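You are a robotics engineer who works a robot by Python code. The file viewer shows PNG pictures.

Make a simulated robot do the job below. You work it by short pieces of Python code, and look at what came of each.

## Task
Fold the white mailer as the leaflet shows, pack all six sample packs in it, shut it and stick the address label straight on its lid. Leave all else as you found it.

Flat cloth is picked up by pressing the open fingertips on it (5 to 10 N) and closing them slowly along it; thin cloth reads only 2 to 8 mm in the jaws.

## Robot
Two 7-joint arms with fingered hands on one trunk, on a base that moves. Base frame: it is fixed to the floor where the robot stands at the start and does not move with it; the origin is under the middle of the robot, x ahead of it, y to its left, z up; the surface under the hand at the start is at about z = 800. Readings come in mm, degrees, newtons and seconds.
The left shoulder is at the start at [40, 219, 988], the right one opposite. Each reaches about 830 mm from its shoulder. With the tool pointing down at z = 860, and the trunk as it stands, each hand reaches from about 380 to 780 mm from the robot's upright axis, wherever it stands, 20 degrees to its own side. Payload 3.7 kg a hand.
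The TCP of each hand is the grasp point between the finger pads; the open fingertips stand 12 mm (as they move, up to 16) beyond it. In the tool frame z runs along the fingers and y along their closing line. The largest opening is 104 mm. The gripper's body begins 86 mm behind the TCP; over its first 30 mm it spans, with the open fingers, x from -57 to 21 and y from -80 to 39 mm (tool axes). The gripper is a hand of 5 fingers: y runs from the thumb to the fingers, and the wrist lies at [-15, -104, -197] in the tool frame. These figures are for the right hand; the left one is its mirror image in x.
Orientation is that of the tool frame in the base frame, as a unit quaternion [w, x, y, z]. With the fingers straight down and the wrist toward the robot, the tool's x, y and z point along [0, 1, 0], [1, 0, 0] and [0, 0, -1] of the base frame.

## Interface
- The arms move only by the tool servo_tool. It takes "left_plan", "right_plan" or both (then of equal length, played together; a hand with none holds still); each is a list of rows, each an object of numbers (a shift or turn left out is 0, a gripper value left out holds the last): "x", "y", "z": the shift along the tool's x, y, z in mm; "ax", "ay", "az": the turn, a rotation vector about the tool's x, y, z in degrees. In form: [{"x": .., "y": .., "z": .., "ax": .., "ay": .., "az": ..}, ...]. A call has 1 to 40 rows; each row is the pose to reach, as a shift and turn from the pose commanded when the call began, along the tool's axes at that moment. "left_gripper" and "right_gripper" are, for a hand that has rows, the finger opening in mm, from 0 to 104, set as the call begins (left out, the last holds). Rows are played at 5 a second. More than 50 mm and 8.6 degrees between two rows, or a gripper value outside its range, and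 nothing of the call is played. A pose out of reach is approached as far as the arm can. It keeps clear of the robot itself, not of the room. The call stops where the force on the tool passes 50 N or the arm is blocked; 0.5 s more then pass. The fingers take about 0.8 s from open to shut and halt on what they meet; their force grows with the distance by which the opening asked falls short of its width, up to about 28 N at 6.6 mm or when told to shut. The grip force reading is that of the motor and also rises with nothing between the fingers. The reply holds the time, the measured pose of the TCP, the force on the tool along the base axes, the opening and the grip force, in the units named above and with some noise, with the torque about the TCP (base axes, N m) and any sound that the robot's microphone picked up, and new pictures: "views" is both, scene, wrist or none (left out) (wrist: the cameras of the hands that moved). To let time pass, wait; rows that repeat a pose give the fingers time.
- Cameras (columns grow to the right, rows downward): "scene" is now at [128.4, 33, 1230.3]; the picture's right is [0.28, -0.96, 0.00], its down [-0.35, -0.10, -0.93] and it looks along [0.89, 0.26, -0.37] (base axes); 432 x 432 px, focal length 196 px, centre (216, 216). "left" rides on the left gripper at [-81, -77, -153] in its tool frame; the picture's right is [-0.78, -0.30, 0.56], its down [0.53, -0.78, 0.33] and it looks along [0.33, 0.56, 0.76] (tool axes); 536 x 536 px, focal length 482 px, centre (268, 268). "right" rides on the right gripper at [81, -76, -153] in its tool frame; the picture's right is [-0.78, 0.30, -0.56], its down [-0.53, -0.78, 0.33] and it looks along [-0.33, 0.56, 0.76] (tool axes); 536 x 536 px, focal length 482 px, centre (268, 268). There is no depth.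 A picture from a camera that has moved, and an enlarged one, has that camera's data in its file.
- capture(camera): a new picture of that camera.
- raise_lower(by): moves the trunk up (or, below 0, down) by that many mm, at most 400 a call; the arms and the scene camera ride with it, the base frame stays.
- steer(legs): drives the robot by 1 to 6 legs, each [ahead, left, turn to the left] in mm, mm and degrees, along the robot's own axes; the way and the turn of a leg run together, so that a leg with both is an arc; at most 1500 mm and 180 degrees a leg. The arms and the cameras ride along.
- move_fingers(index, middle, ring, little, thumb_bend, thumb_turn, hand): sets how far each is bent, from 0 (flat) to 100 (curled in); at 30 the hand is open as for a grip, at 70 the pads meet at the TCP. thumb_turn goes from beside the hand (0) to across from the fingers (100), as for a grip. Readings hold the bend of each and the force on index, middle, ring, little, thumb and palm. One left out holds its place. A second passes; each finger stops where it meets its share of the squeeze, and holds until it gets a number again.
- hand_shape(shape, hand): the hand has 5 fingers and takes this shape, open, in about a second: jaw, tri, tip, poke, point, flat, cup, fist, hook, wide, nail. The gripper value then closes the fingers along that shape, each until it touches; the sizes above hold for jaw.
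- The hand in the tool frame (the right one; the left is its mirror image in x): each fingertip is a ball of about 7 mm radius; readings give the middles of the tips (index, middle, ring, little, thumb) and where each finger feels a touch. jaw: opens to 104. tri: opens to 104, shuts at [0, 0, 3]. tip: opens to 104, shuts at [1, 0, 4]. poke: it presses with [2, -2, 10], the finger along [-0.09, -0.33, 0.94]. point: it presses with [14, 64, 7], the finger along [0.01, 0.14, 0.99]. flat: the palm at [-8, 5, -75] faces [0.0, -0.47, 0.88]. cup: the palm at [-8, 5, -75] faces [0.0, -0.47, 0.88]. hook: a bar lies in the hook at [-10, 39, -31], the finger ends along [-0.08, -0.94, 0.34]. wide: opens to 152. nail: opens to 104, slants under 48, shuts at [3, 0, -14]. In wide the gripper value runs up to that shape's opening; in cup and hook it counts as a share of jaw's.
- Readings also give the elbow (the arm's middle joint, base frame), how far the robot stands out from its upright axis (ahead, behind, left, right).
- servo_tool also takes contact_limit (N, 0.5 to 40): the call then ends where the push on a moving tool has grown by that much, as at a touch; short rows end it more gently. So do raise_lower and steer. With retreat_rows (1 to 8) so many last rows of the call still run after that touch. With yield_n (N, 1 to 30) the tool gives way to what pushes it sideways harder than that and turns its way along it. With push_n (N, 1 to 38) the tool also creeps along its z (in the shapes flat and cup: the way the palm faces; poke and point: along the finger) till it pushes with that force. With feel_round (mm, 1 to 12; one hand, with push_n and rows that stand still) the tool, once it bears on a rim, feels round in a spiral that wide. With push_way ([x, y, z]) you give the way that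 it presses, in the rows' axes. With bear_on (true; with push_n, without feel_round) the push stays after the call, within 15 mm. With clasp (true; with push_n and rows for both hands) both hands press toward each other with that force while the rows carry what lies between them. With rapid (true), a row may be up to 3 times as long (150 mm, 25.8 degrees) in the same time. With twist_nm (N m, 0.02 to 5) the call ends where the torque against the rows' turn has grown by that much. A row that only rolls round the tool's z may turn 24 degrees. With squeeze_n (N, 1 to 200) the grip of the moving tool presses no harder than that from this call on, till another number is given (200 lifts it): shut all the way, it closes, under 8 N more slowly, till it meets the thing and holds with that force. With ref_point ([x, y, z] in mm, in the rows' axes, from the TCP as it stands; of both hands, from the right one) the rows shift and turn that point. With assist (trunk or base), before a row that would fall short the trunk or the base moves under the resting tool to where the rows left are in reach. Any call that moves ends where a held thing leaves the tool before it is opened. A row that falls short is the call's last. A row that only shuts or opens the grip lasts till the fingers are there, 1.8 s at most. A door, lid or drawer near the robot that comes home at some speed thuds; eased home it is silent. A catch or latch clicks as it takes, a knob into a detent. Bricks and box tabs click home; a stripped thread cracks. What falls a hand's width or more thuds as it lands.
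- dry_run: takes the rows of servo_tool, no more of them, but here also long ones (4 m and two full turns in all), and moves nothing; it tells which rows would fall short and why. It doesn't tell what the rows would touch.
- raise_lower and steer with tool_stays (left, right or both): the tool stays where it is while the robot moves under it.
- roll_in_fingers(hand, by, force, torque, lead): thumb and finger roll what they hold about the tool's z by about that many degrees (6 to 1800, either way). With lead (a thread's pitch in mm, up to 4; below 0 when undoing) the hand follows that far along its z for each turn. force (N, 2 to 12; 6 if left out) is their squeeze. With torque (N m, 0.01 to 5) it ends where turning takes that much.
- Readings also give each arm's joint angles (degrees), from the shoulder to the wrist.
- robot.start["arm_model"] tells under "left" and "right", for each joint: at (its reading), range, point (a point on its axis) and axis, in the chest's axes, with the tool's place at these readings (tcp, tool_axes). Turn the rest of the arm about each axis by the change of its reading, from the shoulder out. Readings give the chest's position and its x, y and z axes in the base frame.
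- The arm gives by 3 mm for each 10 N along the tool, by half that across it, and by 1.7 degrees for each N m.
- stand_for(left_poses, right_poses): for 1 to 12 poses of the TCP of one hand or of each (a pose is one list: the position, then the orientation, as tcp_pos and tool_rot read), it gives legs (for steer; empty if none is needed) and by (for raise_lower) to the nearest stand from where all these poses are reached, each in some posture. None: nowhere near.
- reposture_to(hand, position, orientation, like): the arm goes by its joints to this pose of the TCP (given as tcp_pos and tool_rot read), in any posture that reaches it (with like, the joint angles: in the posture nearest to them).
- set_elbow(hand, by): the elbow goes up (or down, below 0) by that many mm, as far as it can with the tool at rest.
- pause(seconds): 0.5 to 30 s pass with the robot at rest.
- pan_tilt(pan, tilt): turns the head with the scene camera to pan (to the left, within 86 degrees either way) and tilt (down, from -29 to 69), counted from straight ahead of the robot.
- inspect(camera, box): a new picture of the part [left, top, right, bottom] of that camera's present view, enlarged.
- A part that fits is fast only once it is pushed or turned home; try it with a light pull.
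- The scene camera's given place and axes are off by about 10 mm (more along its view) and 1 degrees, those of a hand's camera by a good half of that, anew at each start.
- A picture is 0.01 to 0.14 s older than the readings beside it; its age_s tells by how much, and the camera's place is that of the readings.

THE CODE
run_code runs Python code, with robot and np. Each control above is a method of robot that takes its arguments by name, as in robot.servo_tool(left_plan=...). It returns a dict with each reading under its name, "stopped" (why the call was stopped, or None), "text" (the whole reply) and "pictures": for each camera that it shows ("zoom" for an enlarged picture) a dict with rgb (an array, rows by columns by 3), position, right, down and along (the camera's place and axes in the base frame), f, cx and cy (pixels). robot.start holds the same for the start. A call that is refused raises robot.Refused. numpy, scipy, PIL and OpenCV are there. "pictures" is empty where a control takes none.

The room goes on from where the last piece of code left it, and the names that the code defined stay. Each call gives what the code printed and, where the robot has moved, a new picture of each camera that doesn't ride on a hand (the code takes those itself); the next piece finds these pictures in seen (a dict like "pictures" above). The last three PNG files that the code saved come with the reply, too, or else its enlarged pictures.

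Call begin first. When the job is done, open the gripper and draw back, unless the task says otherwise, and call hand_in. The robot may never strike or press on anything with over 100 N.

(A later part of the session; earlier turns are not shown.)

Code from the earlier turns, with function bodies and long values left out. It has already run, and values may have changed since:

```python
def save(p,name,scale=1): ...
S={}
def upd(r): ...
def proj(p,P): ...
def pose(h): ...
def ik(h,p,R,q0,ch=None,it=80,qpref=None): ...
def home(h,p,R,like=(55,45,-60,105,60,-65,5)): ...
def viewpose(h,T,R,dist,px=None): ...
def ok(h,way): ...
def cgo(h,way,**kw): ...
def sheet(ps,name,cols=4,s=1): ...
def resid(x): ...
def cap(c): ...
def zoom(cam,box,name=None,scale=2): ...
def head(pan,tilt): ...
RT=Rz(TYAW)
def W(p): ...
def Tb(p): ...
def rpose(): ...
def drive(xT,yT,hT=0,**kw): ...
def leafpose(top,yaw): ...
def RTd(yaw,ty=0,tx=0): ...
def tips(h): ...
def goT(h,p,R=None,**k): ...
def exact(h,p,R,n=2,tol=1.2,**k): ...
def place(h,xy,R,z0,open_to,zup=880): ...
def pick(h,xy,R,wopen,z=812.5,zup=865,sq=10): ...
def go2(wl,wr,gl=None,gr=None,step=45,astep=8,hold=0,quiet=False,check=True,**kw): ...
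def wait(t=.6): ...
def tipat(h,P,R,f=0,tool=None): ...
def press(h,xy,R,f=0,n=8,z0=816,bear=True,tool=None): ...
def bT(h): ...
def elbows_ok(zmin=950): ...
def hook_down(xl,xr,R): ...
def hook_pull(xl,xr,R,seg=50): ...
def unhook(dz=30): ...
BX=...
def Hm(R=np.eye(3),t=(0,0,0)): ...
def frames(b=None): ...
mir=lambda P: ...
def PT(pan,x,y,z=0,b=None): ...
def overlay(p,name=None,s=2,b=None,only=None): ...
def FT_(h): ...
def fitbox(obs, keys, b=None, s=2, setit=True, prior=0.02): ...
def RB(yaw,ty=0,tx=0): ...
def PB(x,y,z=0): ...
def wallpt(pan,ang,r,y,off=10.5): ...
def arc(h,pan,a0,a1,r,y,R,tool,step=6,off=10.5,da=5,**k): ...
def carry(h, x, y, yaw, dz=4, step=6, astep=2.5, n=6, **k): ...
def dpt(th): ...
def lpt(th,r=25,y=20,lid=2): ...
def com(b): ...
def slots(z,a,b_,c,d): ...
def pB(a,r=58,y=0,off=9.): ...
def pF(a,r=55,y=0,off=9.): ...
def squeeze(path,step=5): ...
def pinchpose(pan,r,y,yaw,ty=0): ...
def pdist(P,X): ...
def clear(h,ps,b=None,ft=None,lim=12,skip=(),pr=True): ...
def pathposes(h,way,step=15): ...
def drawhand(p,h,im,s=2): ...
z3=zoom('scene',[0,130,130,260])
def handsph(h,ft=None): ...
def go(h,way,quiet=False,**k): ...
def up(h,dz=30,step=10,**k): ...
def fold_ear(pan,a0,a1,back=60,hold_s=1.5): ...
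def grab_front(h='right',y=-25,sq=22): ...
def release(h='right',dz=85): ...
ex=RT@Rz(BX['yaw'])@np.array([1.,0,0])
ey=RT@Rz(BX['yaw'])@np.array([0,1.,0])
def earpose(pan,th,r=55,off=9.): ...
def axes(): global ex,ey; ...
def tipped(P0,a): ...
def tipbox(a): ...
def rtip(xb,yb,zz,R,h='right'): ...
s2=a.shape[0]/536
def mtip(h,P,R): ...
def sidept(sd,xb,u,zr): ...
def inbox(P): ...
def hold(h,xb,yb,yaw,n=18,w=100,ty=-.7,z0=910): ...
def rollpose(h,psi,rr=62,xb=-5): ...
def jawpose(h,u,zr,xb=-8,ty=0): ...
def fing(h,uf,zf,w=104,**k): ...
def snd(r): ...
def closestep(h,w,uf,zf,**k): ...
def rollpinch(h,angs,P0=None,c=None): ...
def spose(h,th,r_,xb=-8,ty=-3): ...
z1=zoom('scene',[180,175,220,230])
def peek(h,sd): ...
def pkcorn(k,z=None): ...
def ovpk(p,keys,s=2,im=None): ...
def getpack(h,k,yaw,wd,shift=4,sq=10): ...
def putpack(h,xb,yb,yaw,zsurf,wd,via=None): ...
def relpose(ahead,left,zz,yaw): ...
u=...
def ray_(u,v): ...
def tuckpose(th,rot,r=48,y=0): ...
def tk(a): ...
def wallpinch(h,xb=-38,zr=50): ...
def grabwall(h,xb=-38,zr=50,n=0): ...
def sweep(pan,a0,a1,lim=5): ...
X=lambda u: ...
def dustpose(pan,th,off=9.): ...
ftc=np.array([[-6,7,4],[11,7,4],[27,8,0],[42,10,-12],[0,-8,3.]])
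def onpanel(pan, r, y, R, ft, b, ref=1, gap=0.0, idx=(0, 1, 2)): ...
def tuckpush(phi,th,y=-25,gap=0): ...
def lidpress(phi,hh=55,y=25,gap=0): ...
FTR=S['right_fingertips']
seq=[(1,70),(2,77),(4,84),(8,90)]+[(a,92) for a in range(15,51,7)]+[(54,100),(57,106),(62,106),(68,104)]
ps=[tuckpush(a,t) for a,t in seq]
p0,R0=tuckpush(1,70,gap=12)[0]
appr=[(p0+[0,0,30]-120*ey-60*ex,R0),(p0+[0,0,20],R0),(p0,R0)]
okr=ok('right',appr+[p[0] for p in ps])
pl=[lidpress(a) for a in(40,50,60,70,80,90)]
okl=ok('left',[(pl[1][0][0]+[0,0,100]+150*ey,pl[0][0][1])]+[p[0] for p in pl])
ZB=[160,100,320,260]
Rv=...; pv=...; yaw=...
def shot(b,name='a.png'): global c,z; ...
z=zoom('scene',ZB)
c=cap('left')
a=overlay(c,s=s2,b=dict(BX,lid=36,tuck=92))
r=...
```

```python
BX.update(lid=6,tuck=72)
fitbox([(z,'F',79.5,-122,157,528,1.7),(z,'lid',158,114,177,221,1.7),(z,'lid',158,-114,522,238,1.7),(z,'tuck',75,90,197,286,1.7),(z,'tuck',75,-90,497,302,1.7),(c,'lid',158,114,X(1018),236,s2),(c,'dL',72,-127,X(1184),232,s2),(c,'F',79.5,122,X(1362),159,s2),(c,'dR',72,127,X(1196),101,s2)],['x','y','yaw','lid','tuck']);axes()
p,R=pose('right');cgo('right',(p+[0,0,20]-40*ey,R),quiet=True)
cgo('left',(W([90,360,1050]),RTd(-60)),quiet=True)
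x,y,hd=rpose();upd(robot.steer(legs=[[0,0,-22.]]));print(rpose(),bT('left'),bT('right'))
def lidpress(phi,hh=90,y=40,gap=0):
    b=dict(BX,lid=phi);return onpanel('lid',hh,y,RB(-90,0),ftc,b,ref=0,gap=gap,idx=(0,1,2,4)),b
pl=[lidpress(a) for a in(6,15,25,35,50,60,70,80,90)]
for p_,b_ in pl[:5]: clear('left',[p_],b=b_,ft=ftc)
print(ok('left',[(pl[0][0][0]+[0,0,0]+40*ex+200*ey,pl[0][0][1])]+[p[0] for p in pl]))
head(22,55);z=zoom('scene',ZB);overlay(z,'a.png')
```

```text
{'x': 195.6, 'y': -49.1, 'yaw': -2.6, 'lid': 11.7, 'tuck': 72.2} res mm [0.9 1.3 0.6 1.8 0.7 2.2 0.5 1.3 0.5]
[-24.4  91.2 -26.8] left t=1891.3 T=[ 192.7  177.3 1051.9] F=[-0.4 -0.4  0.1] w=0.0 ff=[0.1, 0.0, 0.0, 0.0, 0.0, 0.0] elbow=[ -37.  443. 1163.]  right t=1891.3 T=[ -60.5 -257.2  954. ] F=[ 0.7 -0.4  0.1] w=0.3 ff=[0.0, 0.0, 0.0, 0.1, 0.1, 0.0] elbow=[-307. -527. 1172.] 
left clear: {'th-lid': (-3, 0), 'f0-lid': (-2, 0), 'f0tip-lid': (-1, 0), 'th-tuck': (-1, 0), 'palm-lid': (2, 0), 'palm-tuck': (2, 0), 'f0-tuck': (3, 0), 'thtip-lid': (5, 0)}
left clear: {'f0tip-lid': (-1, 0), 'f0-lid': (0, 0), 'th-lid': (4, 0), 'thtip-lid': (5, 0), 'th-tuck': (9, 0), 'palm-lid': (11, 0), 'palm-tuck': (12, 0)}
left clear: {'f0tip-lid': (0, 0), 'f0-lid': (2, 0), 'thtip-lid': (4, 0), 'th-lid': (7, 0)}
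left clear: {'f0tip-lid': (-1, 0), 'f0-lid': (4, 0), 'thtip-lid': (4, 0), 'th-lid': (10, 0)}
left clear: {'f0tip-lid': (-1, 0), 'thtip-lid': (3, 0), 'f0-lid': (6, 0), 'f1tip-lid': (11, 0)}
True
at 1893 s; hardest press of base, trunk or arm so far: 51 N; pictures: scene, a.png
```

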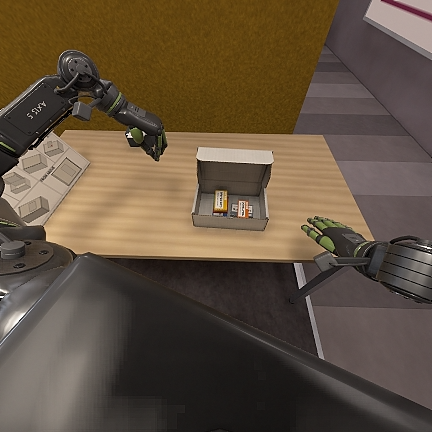

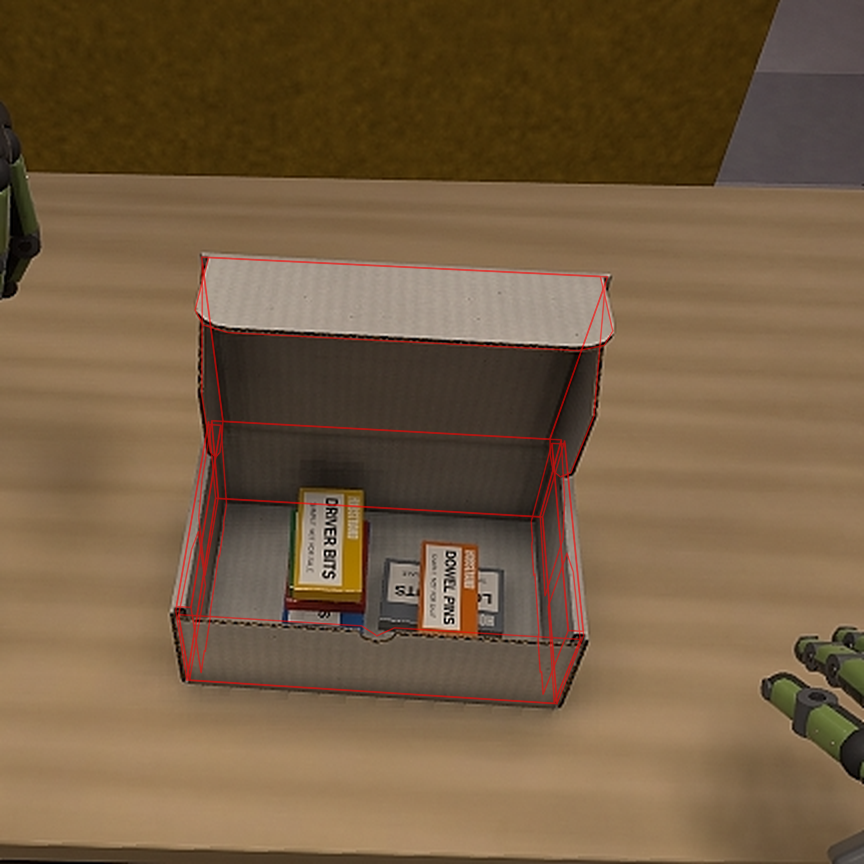

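```python
def lidpress(phi,hh=90,y=15,gap=0):
    b=dict(BX,lid=phi);return onpanel('lid',hh,y,RB(-90,0),ftc,b,ref=0,gap=gap,idx=(0,1,2,4)),b
FTR=S['right_fingertips']
ps_,Rs=onpanel('F',56,-10,RB(22,0),FTR,BX,gap=1.)
way=[(ps_-40*ex-60*ey+[0,0,20],Rs),(ps_-15*ex,Rs)]
clear('right',pathposes('right',way));cgo('right',way,quiet=True)
r=go('right',(ps_,Rs),step=2,contact_limit=2)
p0,R0=lidpress(11,gap=22)[0]
way=[(p0+190*ey+10*ex,R0),(p0,R0)]
clear('left',pathposes('left',way));cgo('left',way[:1],quiet=True);r=cgo('left',way[1:],step=15,contact_limit=3)
z=zoom('scene',ZB);overlay(z,'a.png')
```

```text
right clear: {}
right t=1896.5 T=[ -4.3 -61.3 839.2] F=[-0.3  0.5 -0.2] w=0.3 ff=[0.1, 0.2, 0.3, 0.0, 0.0, 0.1] elbow=[-158. -397. 1074.] stopped in row 8 (right hand): the force on the tool changed by as much as was asked; the commanded 
left clear: {}
left t=1906.1 T=[299.9 -35.3 981.1] F=[0.2 0.3 0.4] w=0.0 ff=[0.1, 0.0, 0.0, 0.0, 0.0, 0.1] elbow=[  76.  230. 1120.]
at 1906 s; hardest press of base, trunk or arm so far: 51 N; pictures: scene, a.png
```

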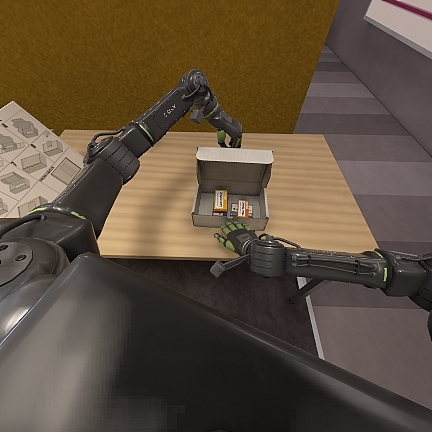

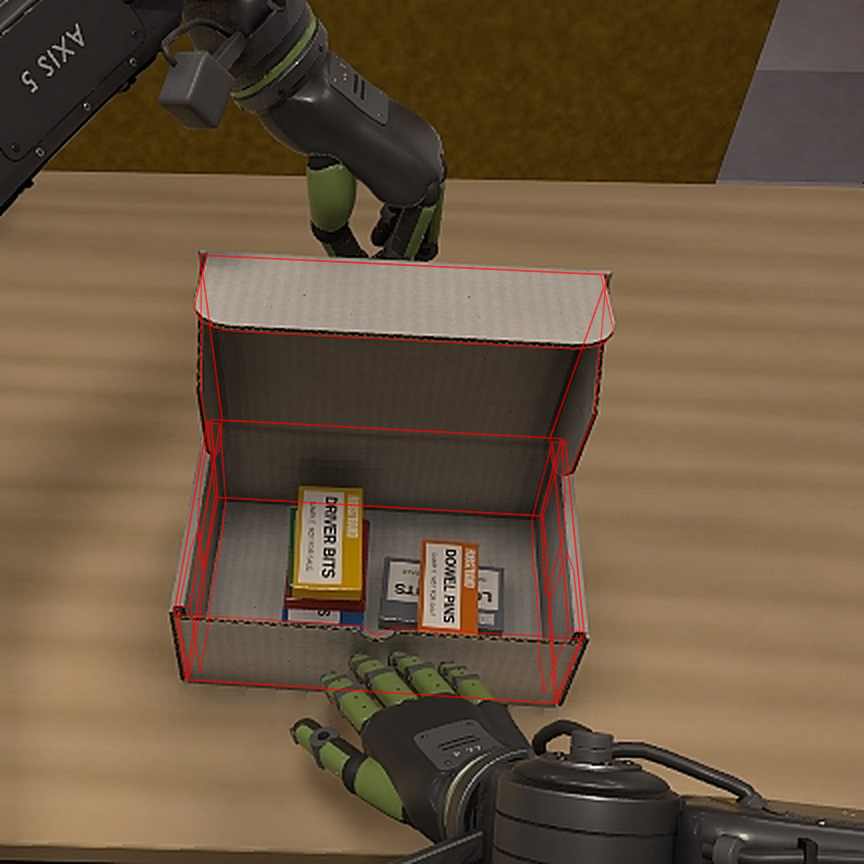

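```python
r=go('left',[lidpress(a)[0] for a in(11,18,24,30,36)],step=5,contact_limit=6)
print(bT('right'))
z=zoom('scene',ZB);a=overlay(z,s=1.7,b=dict(BX,lid=36))
if not r['stopped']: r=go('left',[lidpress(a_)[0] for a_ in(43,50)],step=5,contact_limit=4)
z=zoom('scene',ZB);sheet([a,overlay(z,s=1.7,b=dict(BX,lid=50))],'a.png');c=cap('right');overlay(c,'b.png',s=1.5,b=dict(BX,lid=50))
```

```text
left t=1909.4 T=[241.3 -28.9 963.4] F=[ 2.1 -0.1  2.7] w=0.0 ff=[0.0, 0.1, 0.1, 0.0, 0.1, 0.1] elbow=[  57.  284. 1093.] 
right t=1909.4 T=[ -3.9 -60.7 837.6] F=[ 0.5  0.2 -0.1] w=0.3 ff=[0.0, 0.3, 0.0, 0.0, 0.0, 0.1] elbow=[-157. -397. 1075.] 
left t=1910.9 T=[224.6 -27.6 951.3] F=[ 2.1 -1.2  2.7] w=0.0 ff=[0.0, 0.1, 0.0, 0.1, 0.0, 0.1] elbow=[  53.  291. 1085.]
at 1911 s; hardest press of base, trunk or arm so far: 51 N; pictures: scene, a.png, b.png
```

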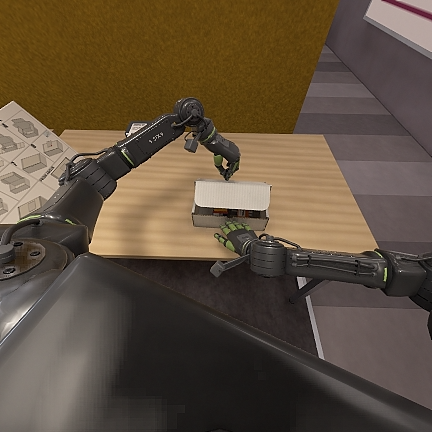

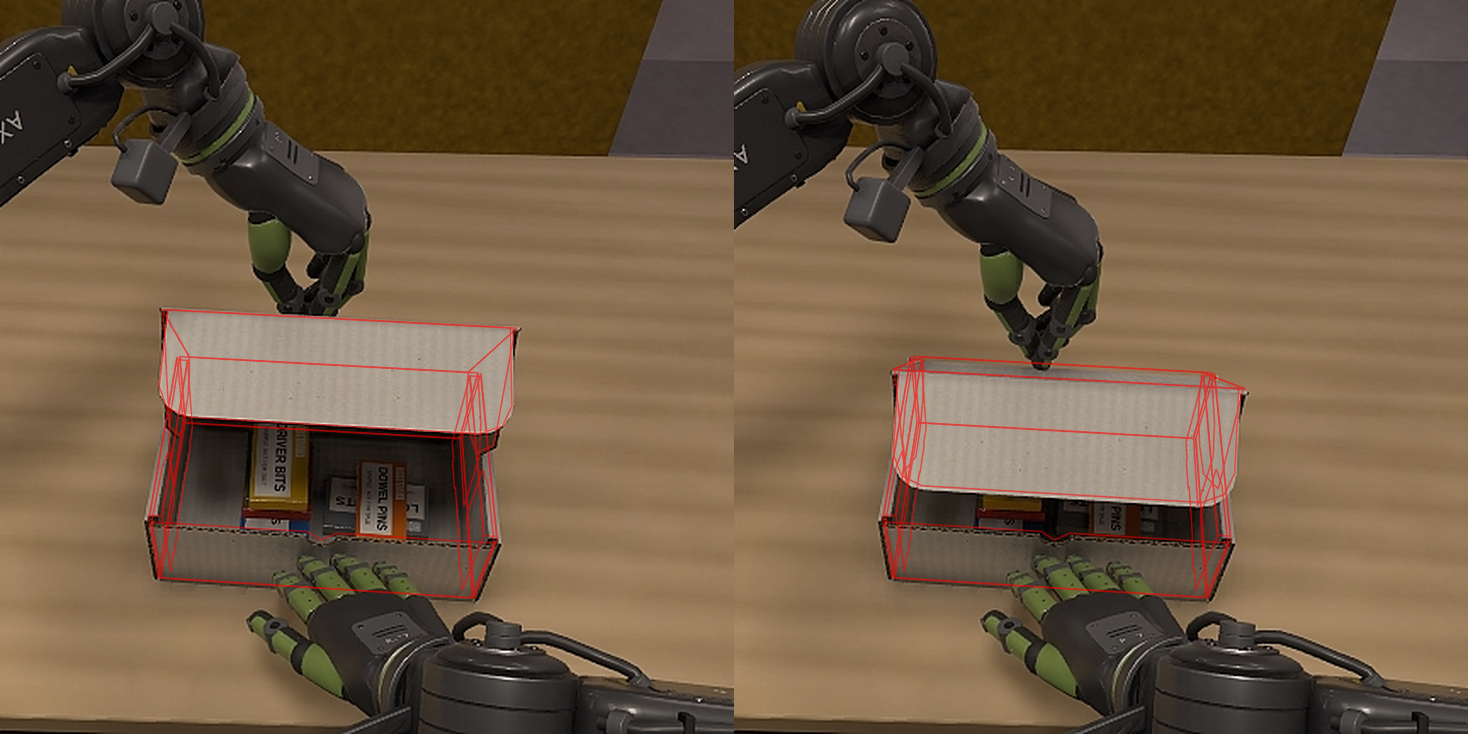

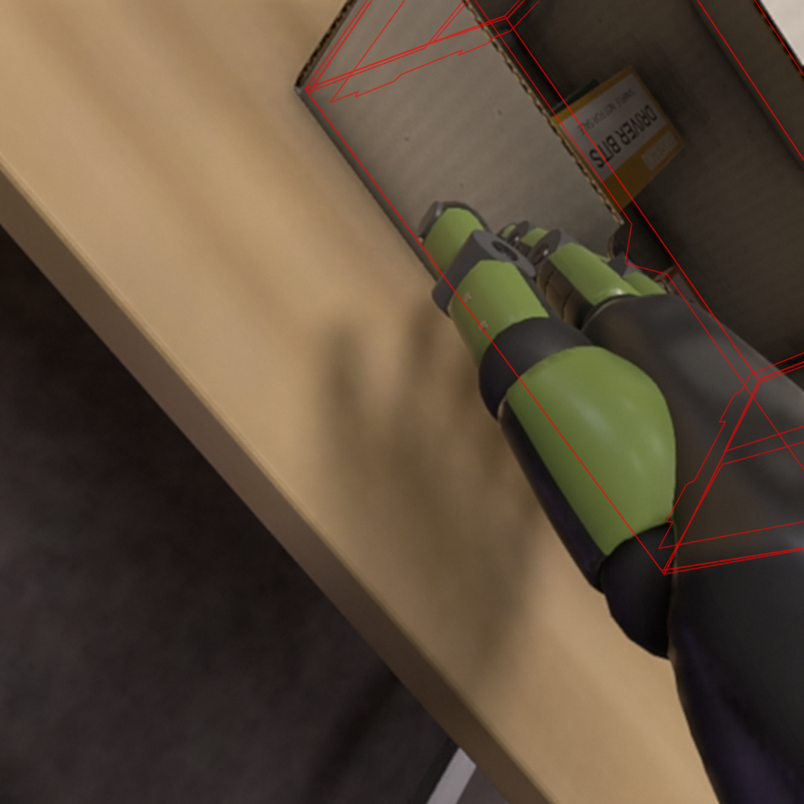

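```python
def tuckpush(phi,th,y=-5,gap=0,r=48):
    b=dict(BX,lid=phi,tuck=th);return onpanel('tuck',r,y,RB(22,0),FTR,b,gap=gap,idx=(1,2)),b
p,R=pose('right');pt,Rt=tuckpush(53,72,gap=12)[0]
way=[(p-55*ex,R),(pt-35*ex,Rt),(pt,Rt)]
clear('right',pathposes('right',way),b=dict(BX,lid=50));cgo('right',way,step=20,quiet=True)
r=go('left',lidpress(53)[0],step=5,contact_limit=4)
r=cgo('right',[tuckpush(53,t)[0] for t in(72,80,88,95,101,106)],step=4,contact_limit=7)
print(bT('left'))
b_=dict(BX,lid=53,tuck=106);z=zoom('scene',[190,150,290,250]);c=cap('right');sheet([overlay(z,s=1.7,b=b_),overlay(c,s=s2,b=b_)],'a.png')
```

```text
right clear: {'f1tip-tuck': (6, 14), 'f2tip-tuck': (8, 14)}
left t=1914.4 T=[221.4 -27.8 949.5] F=[ 1.3 -0.5  1.6] w=0.0 ff=[0.0, 0.0, 0.0, 0.0, 0.0, 0.1] elbow=[  49.  292. 1085.] 
right t=1917.4 T=[ 23.6 -75.8 922. ] F=[-4.1 -0.3  3.7] w=0.3 ff=[0.1, 4.3, 0.1, 0.1, 0.0, 0.1] elbow=[-144. -406. 1114.] 
left t=1917.4 T=[219.4 -29.1 950.3] F=[-0.3  0.1  0.4] w=0.0 ff=[0.1, 0.0, 0.0, 0.0, 0.1, 0.0] elbow=[  47.  290. 1084.]
at 1918 s; hardest press of base, trunk or arm so far: 51 N; pictures: scene, a.png
```

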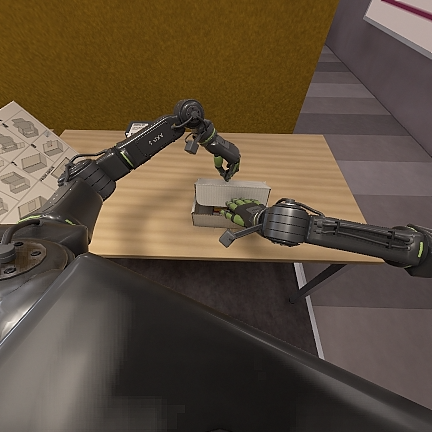

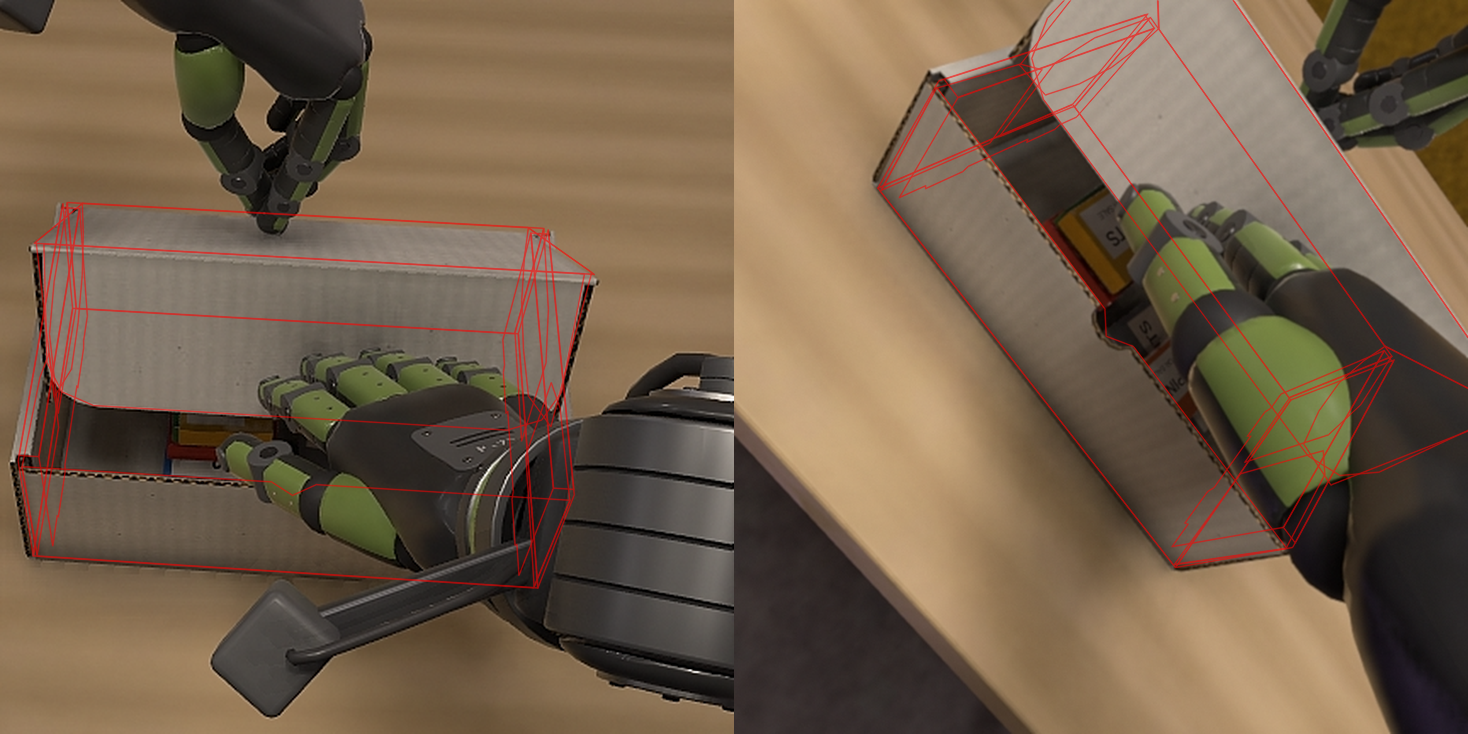

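```python
A=[(56,106),(59,106),(62,106),(65,106),(68,105)]
r=go2([lidpress(a+.5)[0] for a,t in A],[tuckpush(a,t)[0] for a,t in A],step=3,astep=3,contact_limit=6)
b_=dict(BX,lid=68,tuck=105);z=zoom('scene',[190,150,290,250]);c=cap('right');sheet([overlay(z,s=1.7,b=b_),overlay(c,s=s2,b=b_)],'a.png');save(c,'b.png',1.5)
```

```text
left t=1925.6 T=[207.9 -28.  930. ] F=[-1.   0.6  0.1] w=0.0 ff=[0.0, 0.1, 0.0, 0.0, 0.1, 0.1] elbow=[  45.  299. 1070.] 
right t=1925.6 T=[ 12.9 -76.8 876.8] F=[-0.8  0.1  2.1] w=0.3 ff=[0.0, 0.8, 1.2, 0.1, 0.1, 0.1] elbow=[-156. -409. 1089.]
at 1927 s; hardest press of base, trunk or arm so far: 51 N; pictures: scene, a.png, b.png
```

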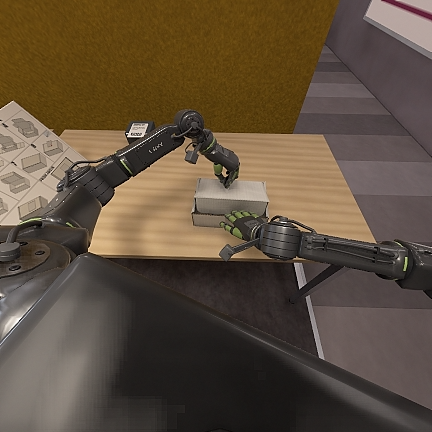

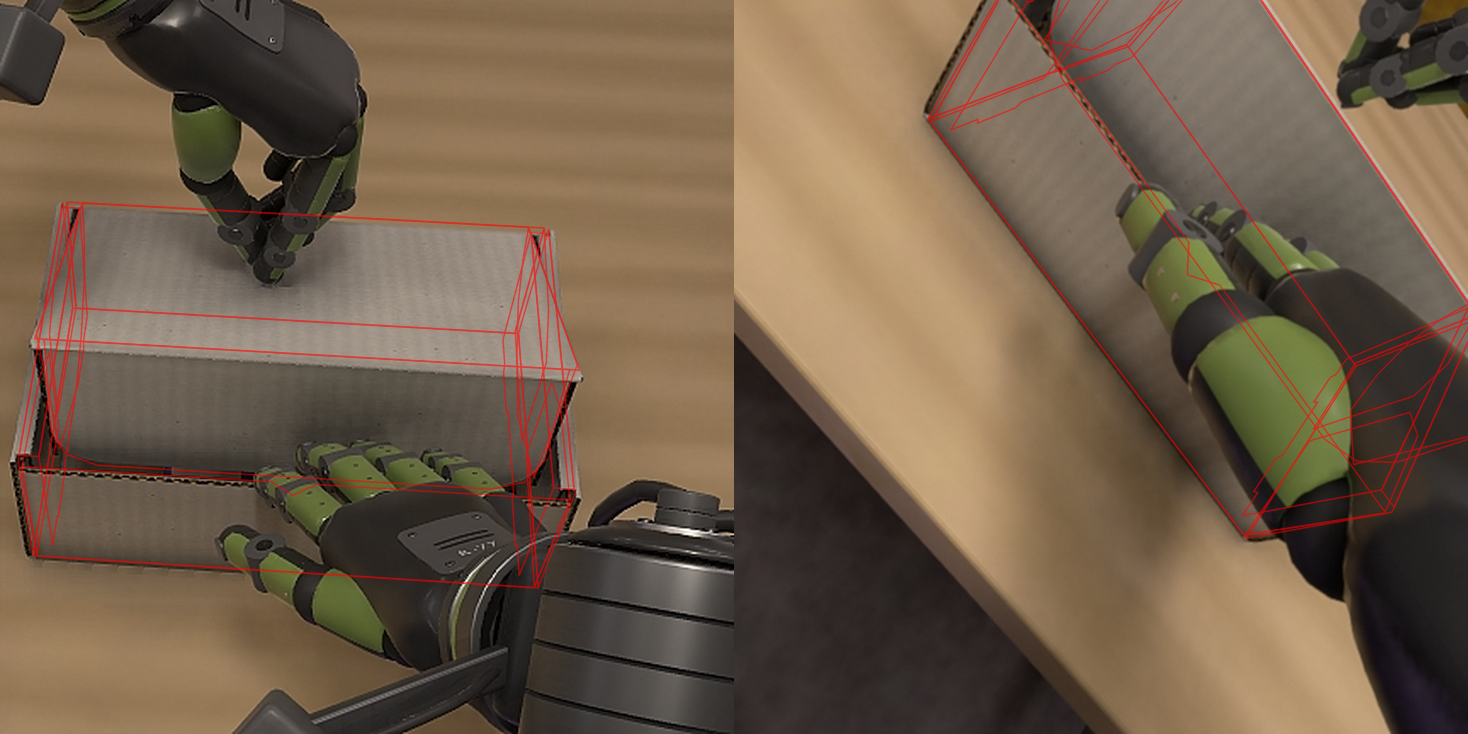

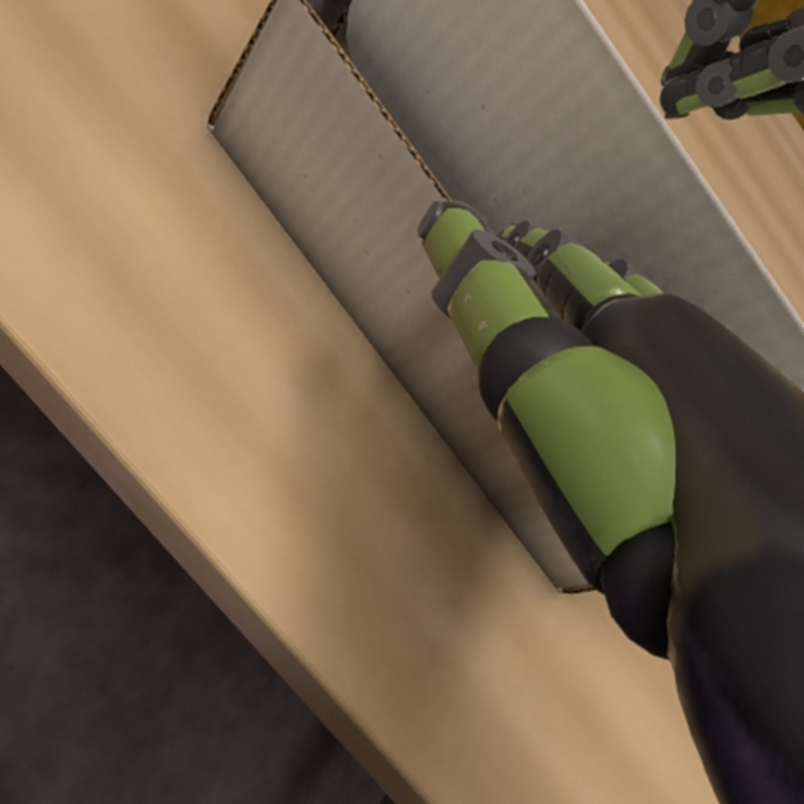

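```python
r=go('left',[lidpress(a)[0] for a in(70,72)],step=2,contact_limit=4)
p,R=pose('right');go('right',(p-45*ex+[0,0,5],R),step=6,quiet=True)
print(bT('left'))
z=zoom('scene',[190,150,290,250]);a=overlay(z,s=1.7,b=dict(BX,lid=72,tuck=98),only=('lid','F'))
r=go('left',[lidpress(a_)[0] for a_ in(76,80,84,88,90)],step=3,contact_limit=10)
z=zoom('scene',[190,150,290,250]);sheet([a,overlay(z,s=1.7,b=dict(BX,lid=90,tuck=90),only=('lid','F'))],'a.png');print(snd(r))
```

```text
left t=1931.1 T=[205.4 -25.7 924.8] F=[ 1.8 -0.3  3.4] w=0.0 ff=[0.0, 0.0, 0.0, 0.0, 0.1, 0.1] elbow=[  38.  298. 1071.] 
left t=1933.5 T=[204.  -26.2 923.7] F=[ 1.3 -1.4  2.1] w=0.0 ff=[0.0, 0.0, 0.0, 0.0, 0.1, 0.0] elbow=[  37.  303. 1068.] 
left t=1937.1 T=[195.2 -29.3 897.8] F=[-0.1  1.6  2. ] w=0.0 ff=[0.0, 0.0, 0.1, 0.0, 0.0, 0.0] elbow=[  33.  302. 1057.] 
[]
at 1937 s; hardest press of base, trunk or arm so far: 51 N; pictures: scene, a.png
```

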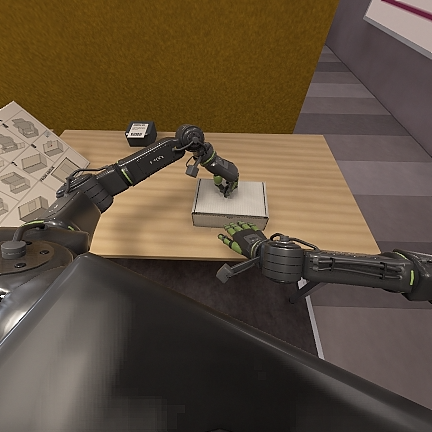

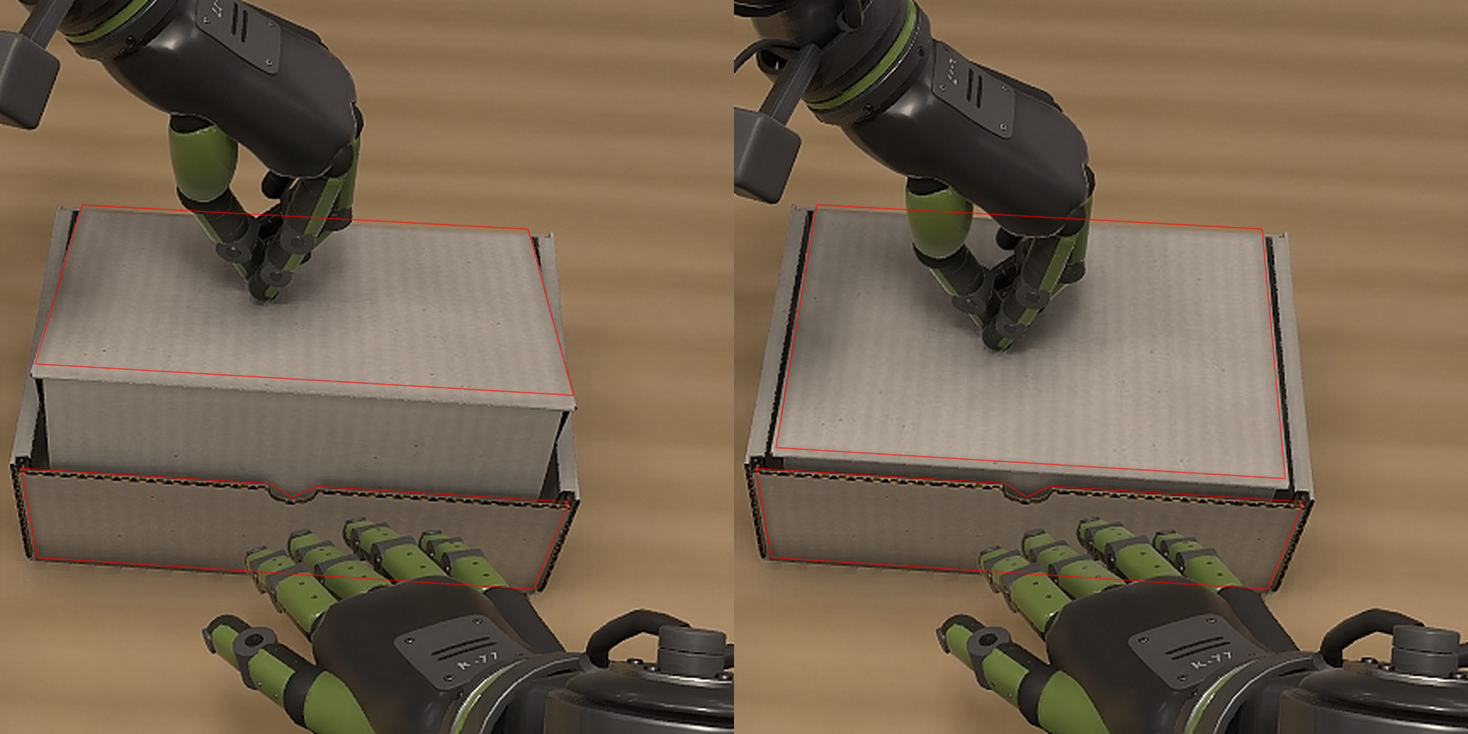

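```python
p,R=pose('left')
for dz in(2,4,6,8):
    r=go('left',(p-[0,0,dz],R),step=1,contact_limit=8,hold=1);print(snd(r))
    if r['stopped'] or FT_('left')[2]>9: break
wait(2)
z=zoom('scene',[190,150,290,250]);a=overlay(z,s=1.7,b=dict(BX,lid=91,tuck=90),only=('lid','F'))
up('left',20,step=4);up('left',100,step=25)
p,R=pose('right');cgo('right',(p-120*ey+[0,0,90],R),quiet=True)
wait(3)
z=zoom('scene',[190,150,290,250]);sheet([a,overlay(z,s=1.7,b=dict(BX,lid=91,tuck=90),only=('lid','F'))],'a.png')
```

```text
left t=1937.9 T=[195.6 -28.2 895.7] F=[-0.4 -0.3  1. ] w=0.0 ff=[0.0, 0.0, 0.0, 0.0, 0.1, 0.0] elbow=[  33.  302. 1057.] 
[]
left t=1939.1 T=[195.5 -28.6 893.3] F=[ 0.3 -0.2  2.2] w=0.0 ff=[0.0, 0.0, 0.1, 0.0, 0.1, 0.1] elbow=[  31.  301. 1057.] 
[]
left t=1939.9 T=[195.6 -29.  892.9] F=[-1.9  0.8  3.5] w=0.0 ff=[0.1, 0.0, 0.1, 0.0, 0.0, 0.0] elbow=[  27.  300. 1061.] 
[]
left t=1941.1 T=[195.8 -29.5 892.3] F=[-0.8  1.5  7.7] w=0.0 ff=[0.0, 0.1, 0.1, 0.0, 0.0, 0.0] elbow=[  31.  301. 1056.] 
[]
at 1951 s; hardest press of base, trunk or arm so far: 51 N; pictures: scene, a.png
```

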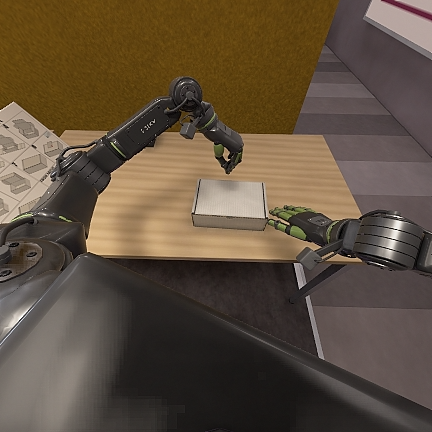

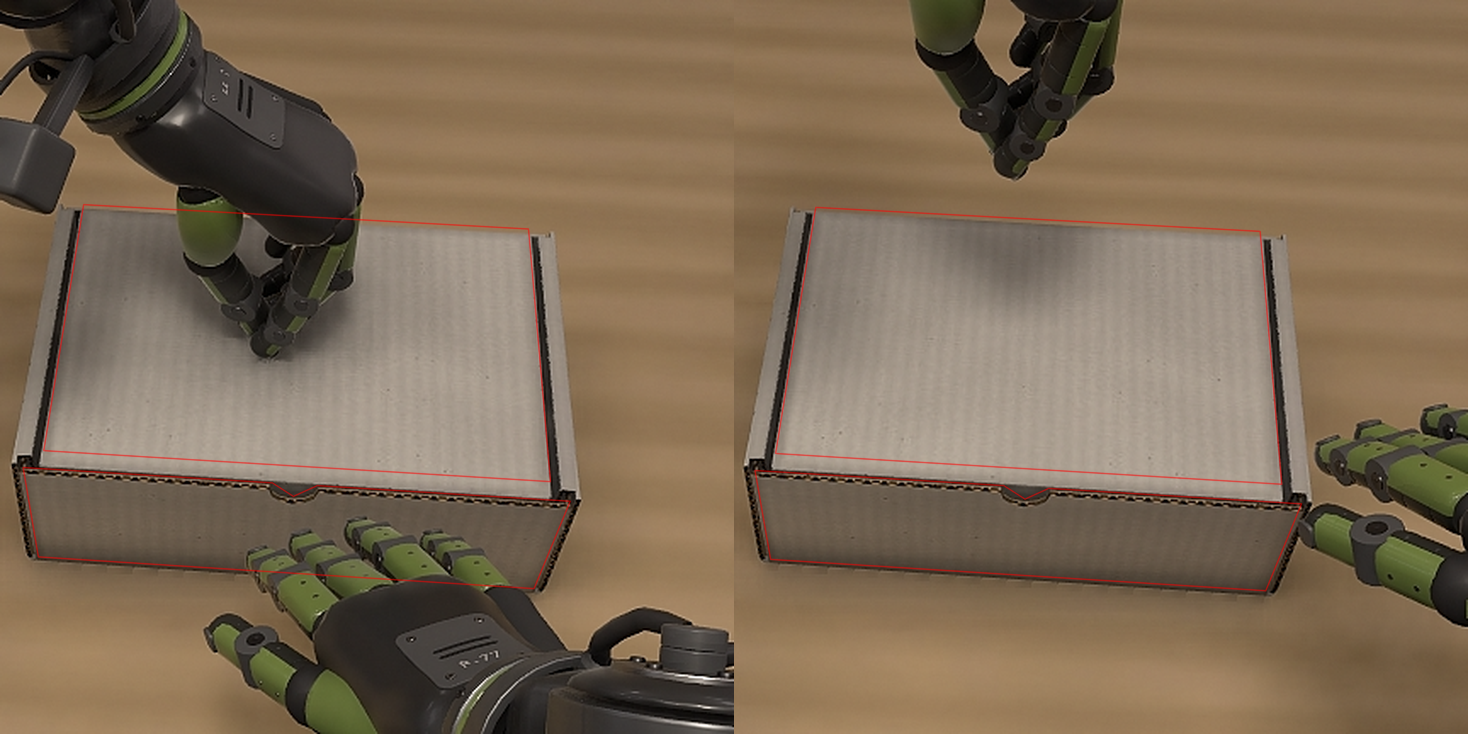

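```python
cgo('left',relpose(330,330,1100,-55),quiet=True)
cgo('right',relpose(300,-330,1100,55),quiet=True)
upd(robot.hand_shape(shape='jaw',hand='right'))
x,y,hd=rpose();upd(robot.steer(legs=[[0,0,22.]]))
drive(-200,120)
head(0,50)
z=zoom('scene',[210,160,330,280]);BX.update(lid=91,tuck=90,dL=90,dR=90);overlay(z,'a.png',only=('lid','F','tL','tR'))
```

```text
robot T [-204.5  122.2] 0.1 None [390.0, 315.0, 600.0, 598.0]
at 1963 s; hardest press of base, trunk or arm so far: 51 N; pictures: scene, a.png
```

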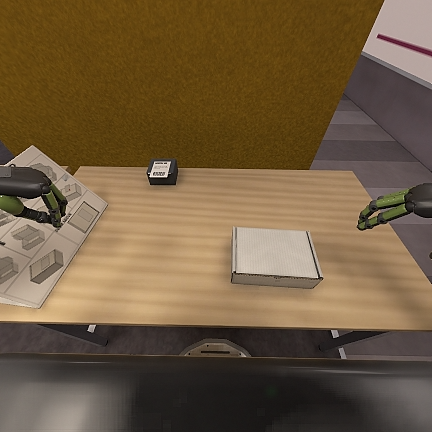

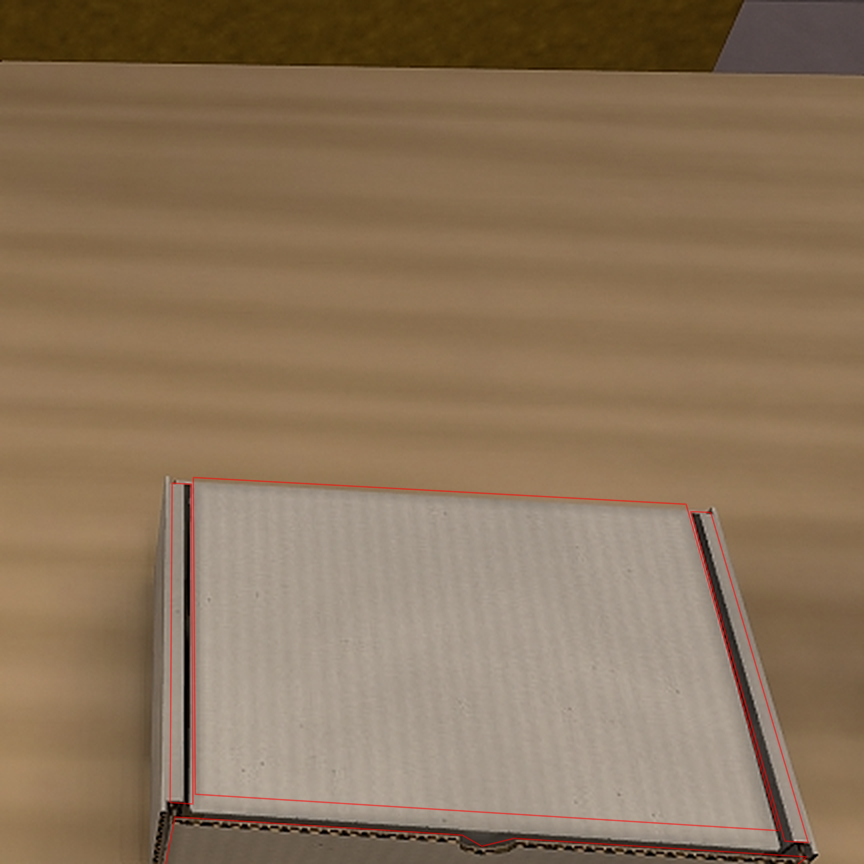

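```python
D=np.array([610,380,865.])
Rv=RTd(-35,-35);pv=viewpose('left',W(D),Rv,330);print(Tb(pv))
cgo('left',[(W([250,400,1050]),RTd(-40,-15)),(pv,Rv)],quiet=True)
c1=cap('left');u=proj(c1,W(D));print(u);z1=zoom('left',[u[0]-130,u[1]-130,u[0]+130,u[1]+130]);save(z1,'a.png',1.6)
Rv=RTd(-70,-45);pv=viewpose('left',W(D),Rv,330);print(Tb(pv))
if ok('left',(pv,Rv)):
    go('left',(pv,Rv),quiet=True)
    c2=cap('left');u=proj(c2,W(D));z2=zoom('left',[u[0]-130,u[1]-130,u[0]+130,u[1]+130]);save(z2,'b.png',1.6)
z3=zoom('scene',[138,148,188,198]);save(z3,'c.png',2)
```

```text
[507.5 517.  883.8]
NO: left hand would fall short: row 3 (row 3: the arm is stretched; short by 26.0 mm and 2.0 degrees; the last pose is in reach with the trunk moved by -100.0 mm; with assist the robot looks for a place from which the rows are in reach)
Traceback (most recent call last):
  File "code208", line 4, in <module>
    cgo('left',[(W([250,400,1050]),RTd(-40,-15)),(pv,Rv)],quiet=True)
    ~~~^^^^^^^^^^^^^^^^^^^^^^^^^^^^^^^^^^^^^^^^^^^^^^^^^^^^^^^^^^^^^^
  File "code15", line 17, in cgo
    raise RuntimeError('not reachable')
RuntimeError: not reachable
at 1966 s; hardest press of base, trunk or arm so far: 51 N; pictures: scene
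```

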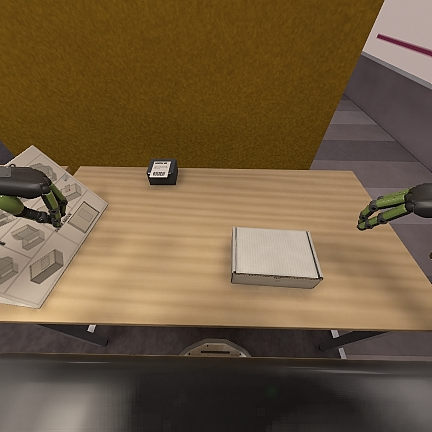

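```python
cgo('left',relpose(380,250,1080,-35),quiet=True)
drive(-135,130)
VS=[]
for i,(yaw,ty,d) in enumerate(((10,-45,330),(-35,-40,330))):
    Rv=RTd(yaw,ty);pv=viewpose('left',W(D),Rv,d);print(Tb(pv),Tb(pv+Rv@np.array([15,-104,-197.])))
    if ok('left',(pv,Rv)):
        go('left',(pv,Rv),quiet=True);print(bT('left'))
        c1=cap('left');u=proj(c1,W(D));z1=zoom('left',[u[0]-130,u[1]-130,u[0]+130,u[1]+130]);save(z1,'ab'[i]+'.png',1.6);VS.append(z1)
u=proj(cap('scene'),W(D));z3=zoom('scene',[u[0]-28,u[1]-28,u[0]+28,u[1]+28]);save(z3,'c.png',2)
```

```text
robot T [-133.8  129.1] -0.2 None [439.0, 314.0, 515.0, 598.0]
[439.9 404.2 855.3] [227.6 382.1 921. ]
NO: left hand would fall short: row 3 (row 3: joint 1, 2 at its end (1 is at the shoulder); short by 79.0 mm and 17.0 degrees; another posture of the arm reaches the last pose; with assist the robot looks for a place from which the rows are in reach)
[506.6 517.6 869.5] [346.3 648.2 953.6]
NO: left hand would fall short: row 2 (row 2: joint 1 at its end (1 is at the shoulder); short by 92.0 mm and 10.0 degrees; another posture of the arm reaches the last pose; with assist the robot looks for a place from which the rows are in reach)
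at 1974 s; hardest press of base, trunk or arm so far: 51 N; pictures: scene, c.png
```

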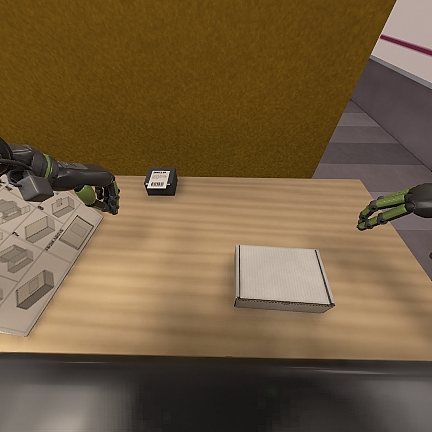

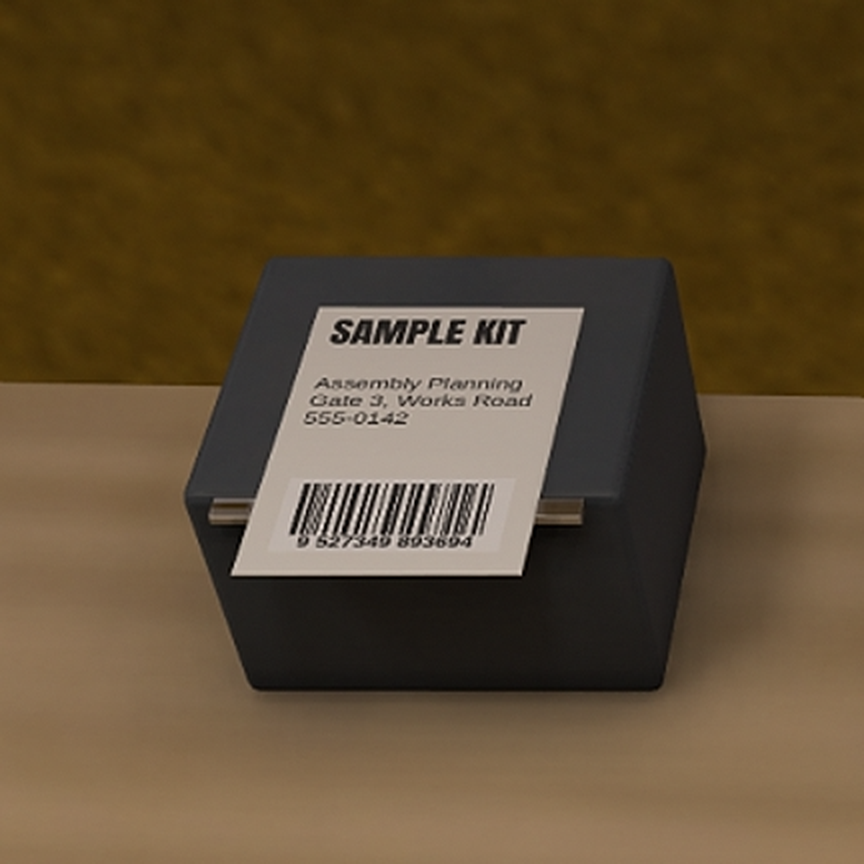

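```python
print(S['left_joint angles'],S['right_joint angles'],bT('left'),bT('right'))
for yaw,ty,d in((10,-45,330),(-35,-40,330),(0,-50,300)):
    Rv=RTd(yaw,ty);pv=viewpose('left',W(D),Rv,d)
    for like in((55,45,-60,105,60,-65,5),(20,20,-30,100,0,-30,0),(40,30,-60,100,-30,-50,80)):
        q,e,m,el=ik('left',pv,Rv,like);print(yaw,np.round(q),round(e,2),round(m),Tb(el).round())
```

```text
[-6.8, 136.5, -0.3, 130.6, -50.8, 19.0, 173.4] [97.6, 102.0, -75.2, 125.7, 120.3, -76.2, -28.6] left t=1972.7 T=[ 248.1  377.6 1077.2] F=[ 0.6 -0.3 -0.1] w=0.0 ff=[0.0, 0.0, 0.0, 0.1, 0.0, 0.1] elbow=[ -51.  574. 1430.]  right t=1972.7 T=[ 164.4 -204.1 1103.3] F=[-0.6  0.6 -0.2] w=97.4 ff=[0.0, 0.0, 0.1, 0.0, 0.1, 0.0] elbow=[-142. -401. 1201.] 
10 [  6.  28. -23.  98. -44. -35.  73.] 0.0 46 [-45. 491. 924.]
10 [  2.  11.  -4.  98. -32. -23.  43.] 0.0 34 [-64. 408. 893.]
10 [ 13.  38. -38.  98. -45. -44.  88.] 0.0 46 [-20. 537. 958.]
-35 [ 39.  28.  13.  40.  91. -64. -89.] 0.0 38 [  95.  503. 1000.]
-35 [ 55.  49. -77.  40.   3.  45.  67.] 0.0 38 [  92.  577. 1082.]
-35 [ 45.  45. -45.  40. -29.  47.  79.] 0.0 38 [  81.  565. 1048.]
0 [  8.  19.  -5.  82. -26.  -3.  46.] 0.0 42 [-33. 454. 911.]
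0 [ 8. 18. -4. 82.  1. -2. 18.] 0.0 41 [-33. 448. 909.]
0 [ 10.  28. -17.  82. -71. -11. 101.] 0.0 51 [-27. 495. 930.]
at 1974 s; hardest press of base, trunk or arm so far: 51 N; pictures: none, as the robot has not moved
```

```python
home('left',W([340,330,1060]),RTd(-20,-20),like=(50,45,-60,110,20,-60,40))
VS=[]
for i,(yaw,ty,d) in enumerate(((0,-45,320),(-35,-35,330))):
    Rv=RTd(yaw,ty);pv=viewpose('left',W(D),Rv,d,px=(340,170));print(Tb(pv),Tb(pv+Rv@np.array([15,-104,-197.])))
    if ok('left',(pv,Rv)):
        go('left',(pv,Rv),quiet=True,step=30);print(bT('left'),S['left_joint angles'])
        c1=cap('left');u=proj(c1,W(D));z1=zoom('left',[u[0]-130,u[1]-130,u[0]+130,u[1]+130]);save(z1,'ab'[i]+'.png',1.6);VS.append(z1)
```

```text
left t=1979.6 T=[ 339.5  328.5 1059. ] F=[ 0.  -0.3 -0.1] w=0.0 ff=[0.0, 0.0, 0.1, 0.1, 0.1, 0.0] elbow=[  27.  635. 1136.]  [56.0, 66.0, -49.7, 131.3, 47.9, -61.2, 44.7]
[454.9 428.2 833.8] [242.1 443.2 899.5]
left t=1982.7 T=[455.3 429.6 833.4] F=[-0.1 -0.   0. ] w=0.0 ff=[0.0, 0.0, 0.1, 0.0, 0.0, 0.0] elbow=[-30. 540. 956.]  [10.9, 38.0, -28.5, 88.7, -49.1, -21.1, 91.2]
[499.6 514.8 863.6] [345.9 640.8 965.3]
left t=1986.1 T=[499.9 515.8 863.3] F=[ 0.6  0.3 -0.3] w=0.0 ff=[0.0, 0.1, 0.0, 0.1, 0.0, 0.0] elbow=[  69.  570. 1042.]  [42.3, 46.0, -39.8, 45.8, -42.4, 44.0, 89.1]
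at 1987 s; hardest press of base, trunk or arm so far: 51 N; pictures: scene, a.png, b.png
```

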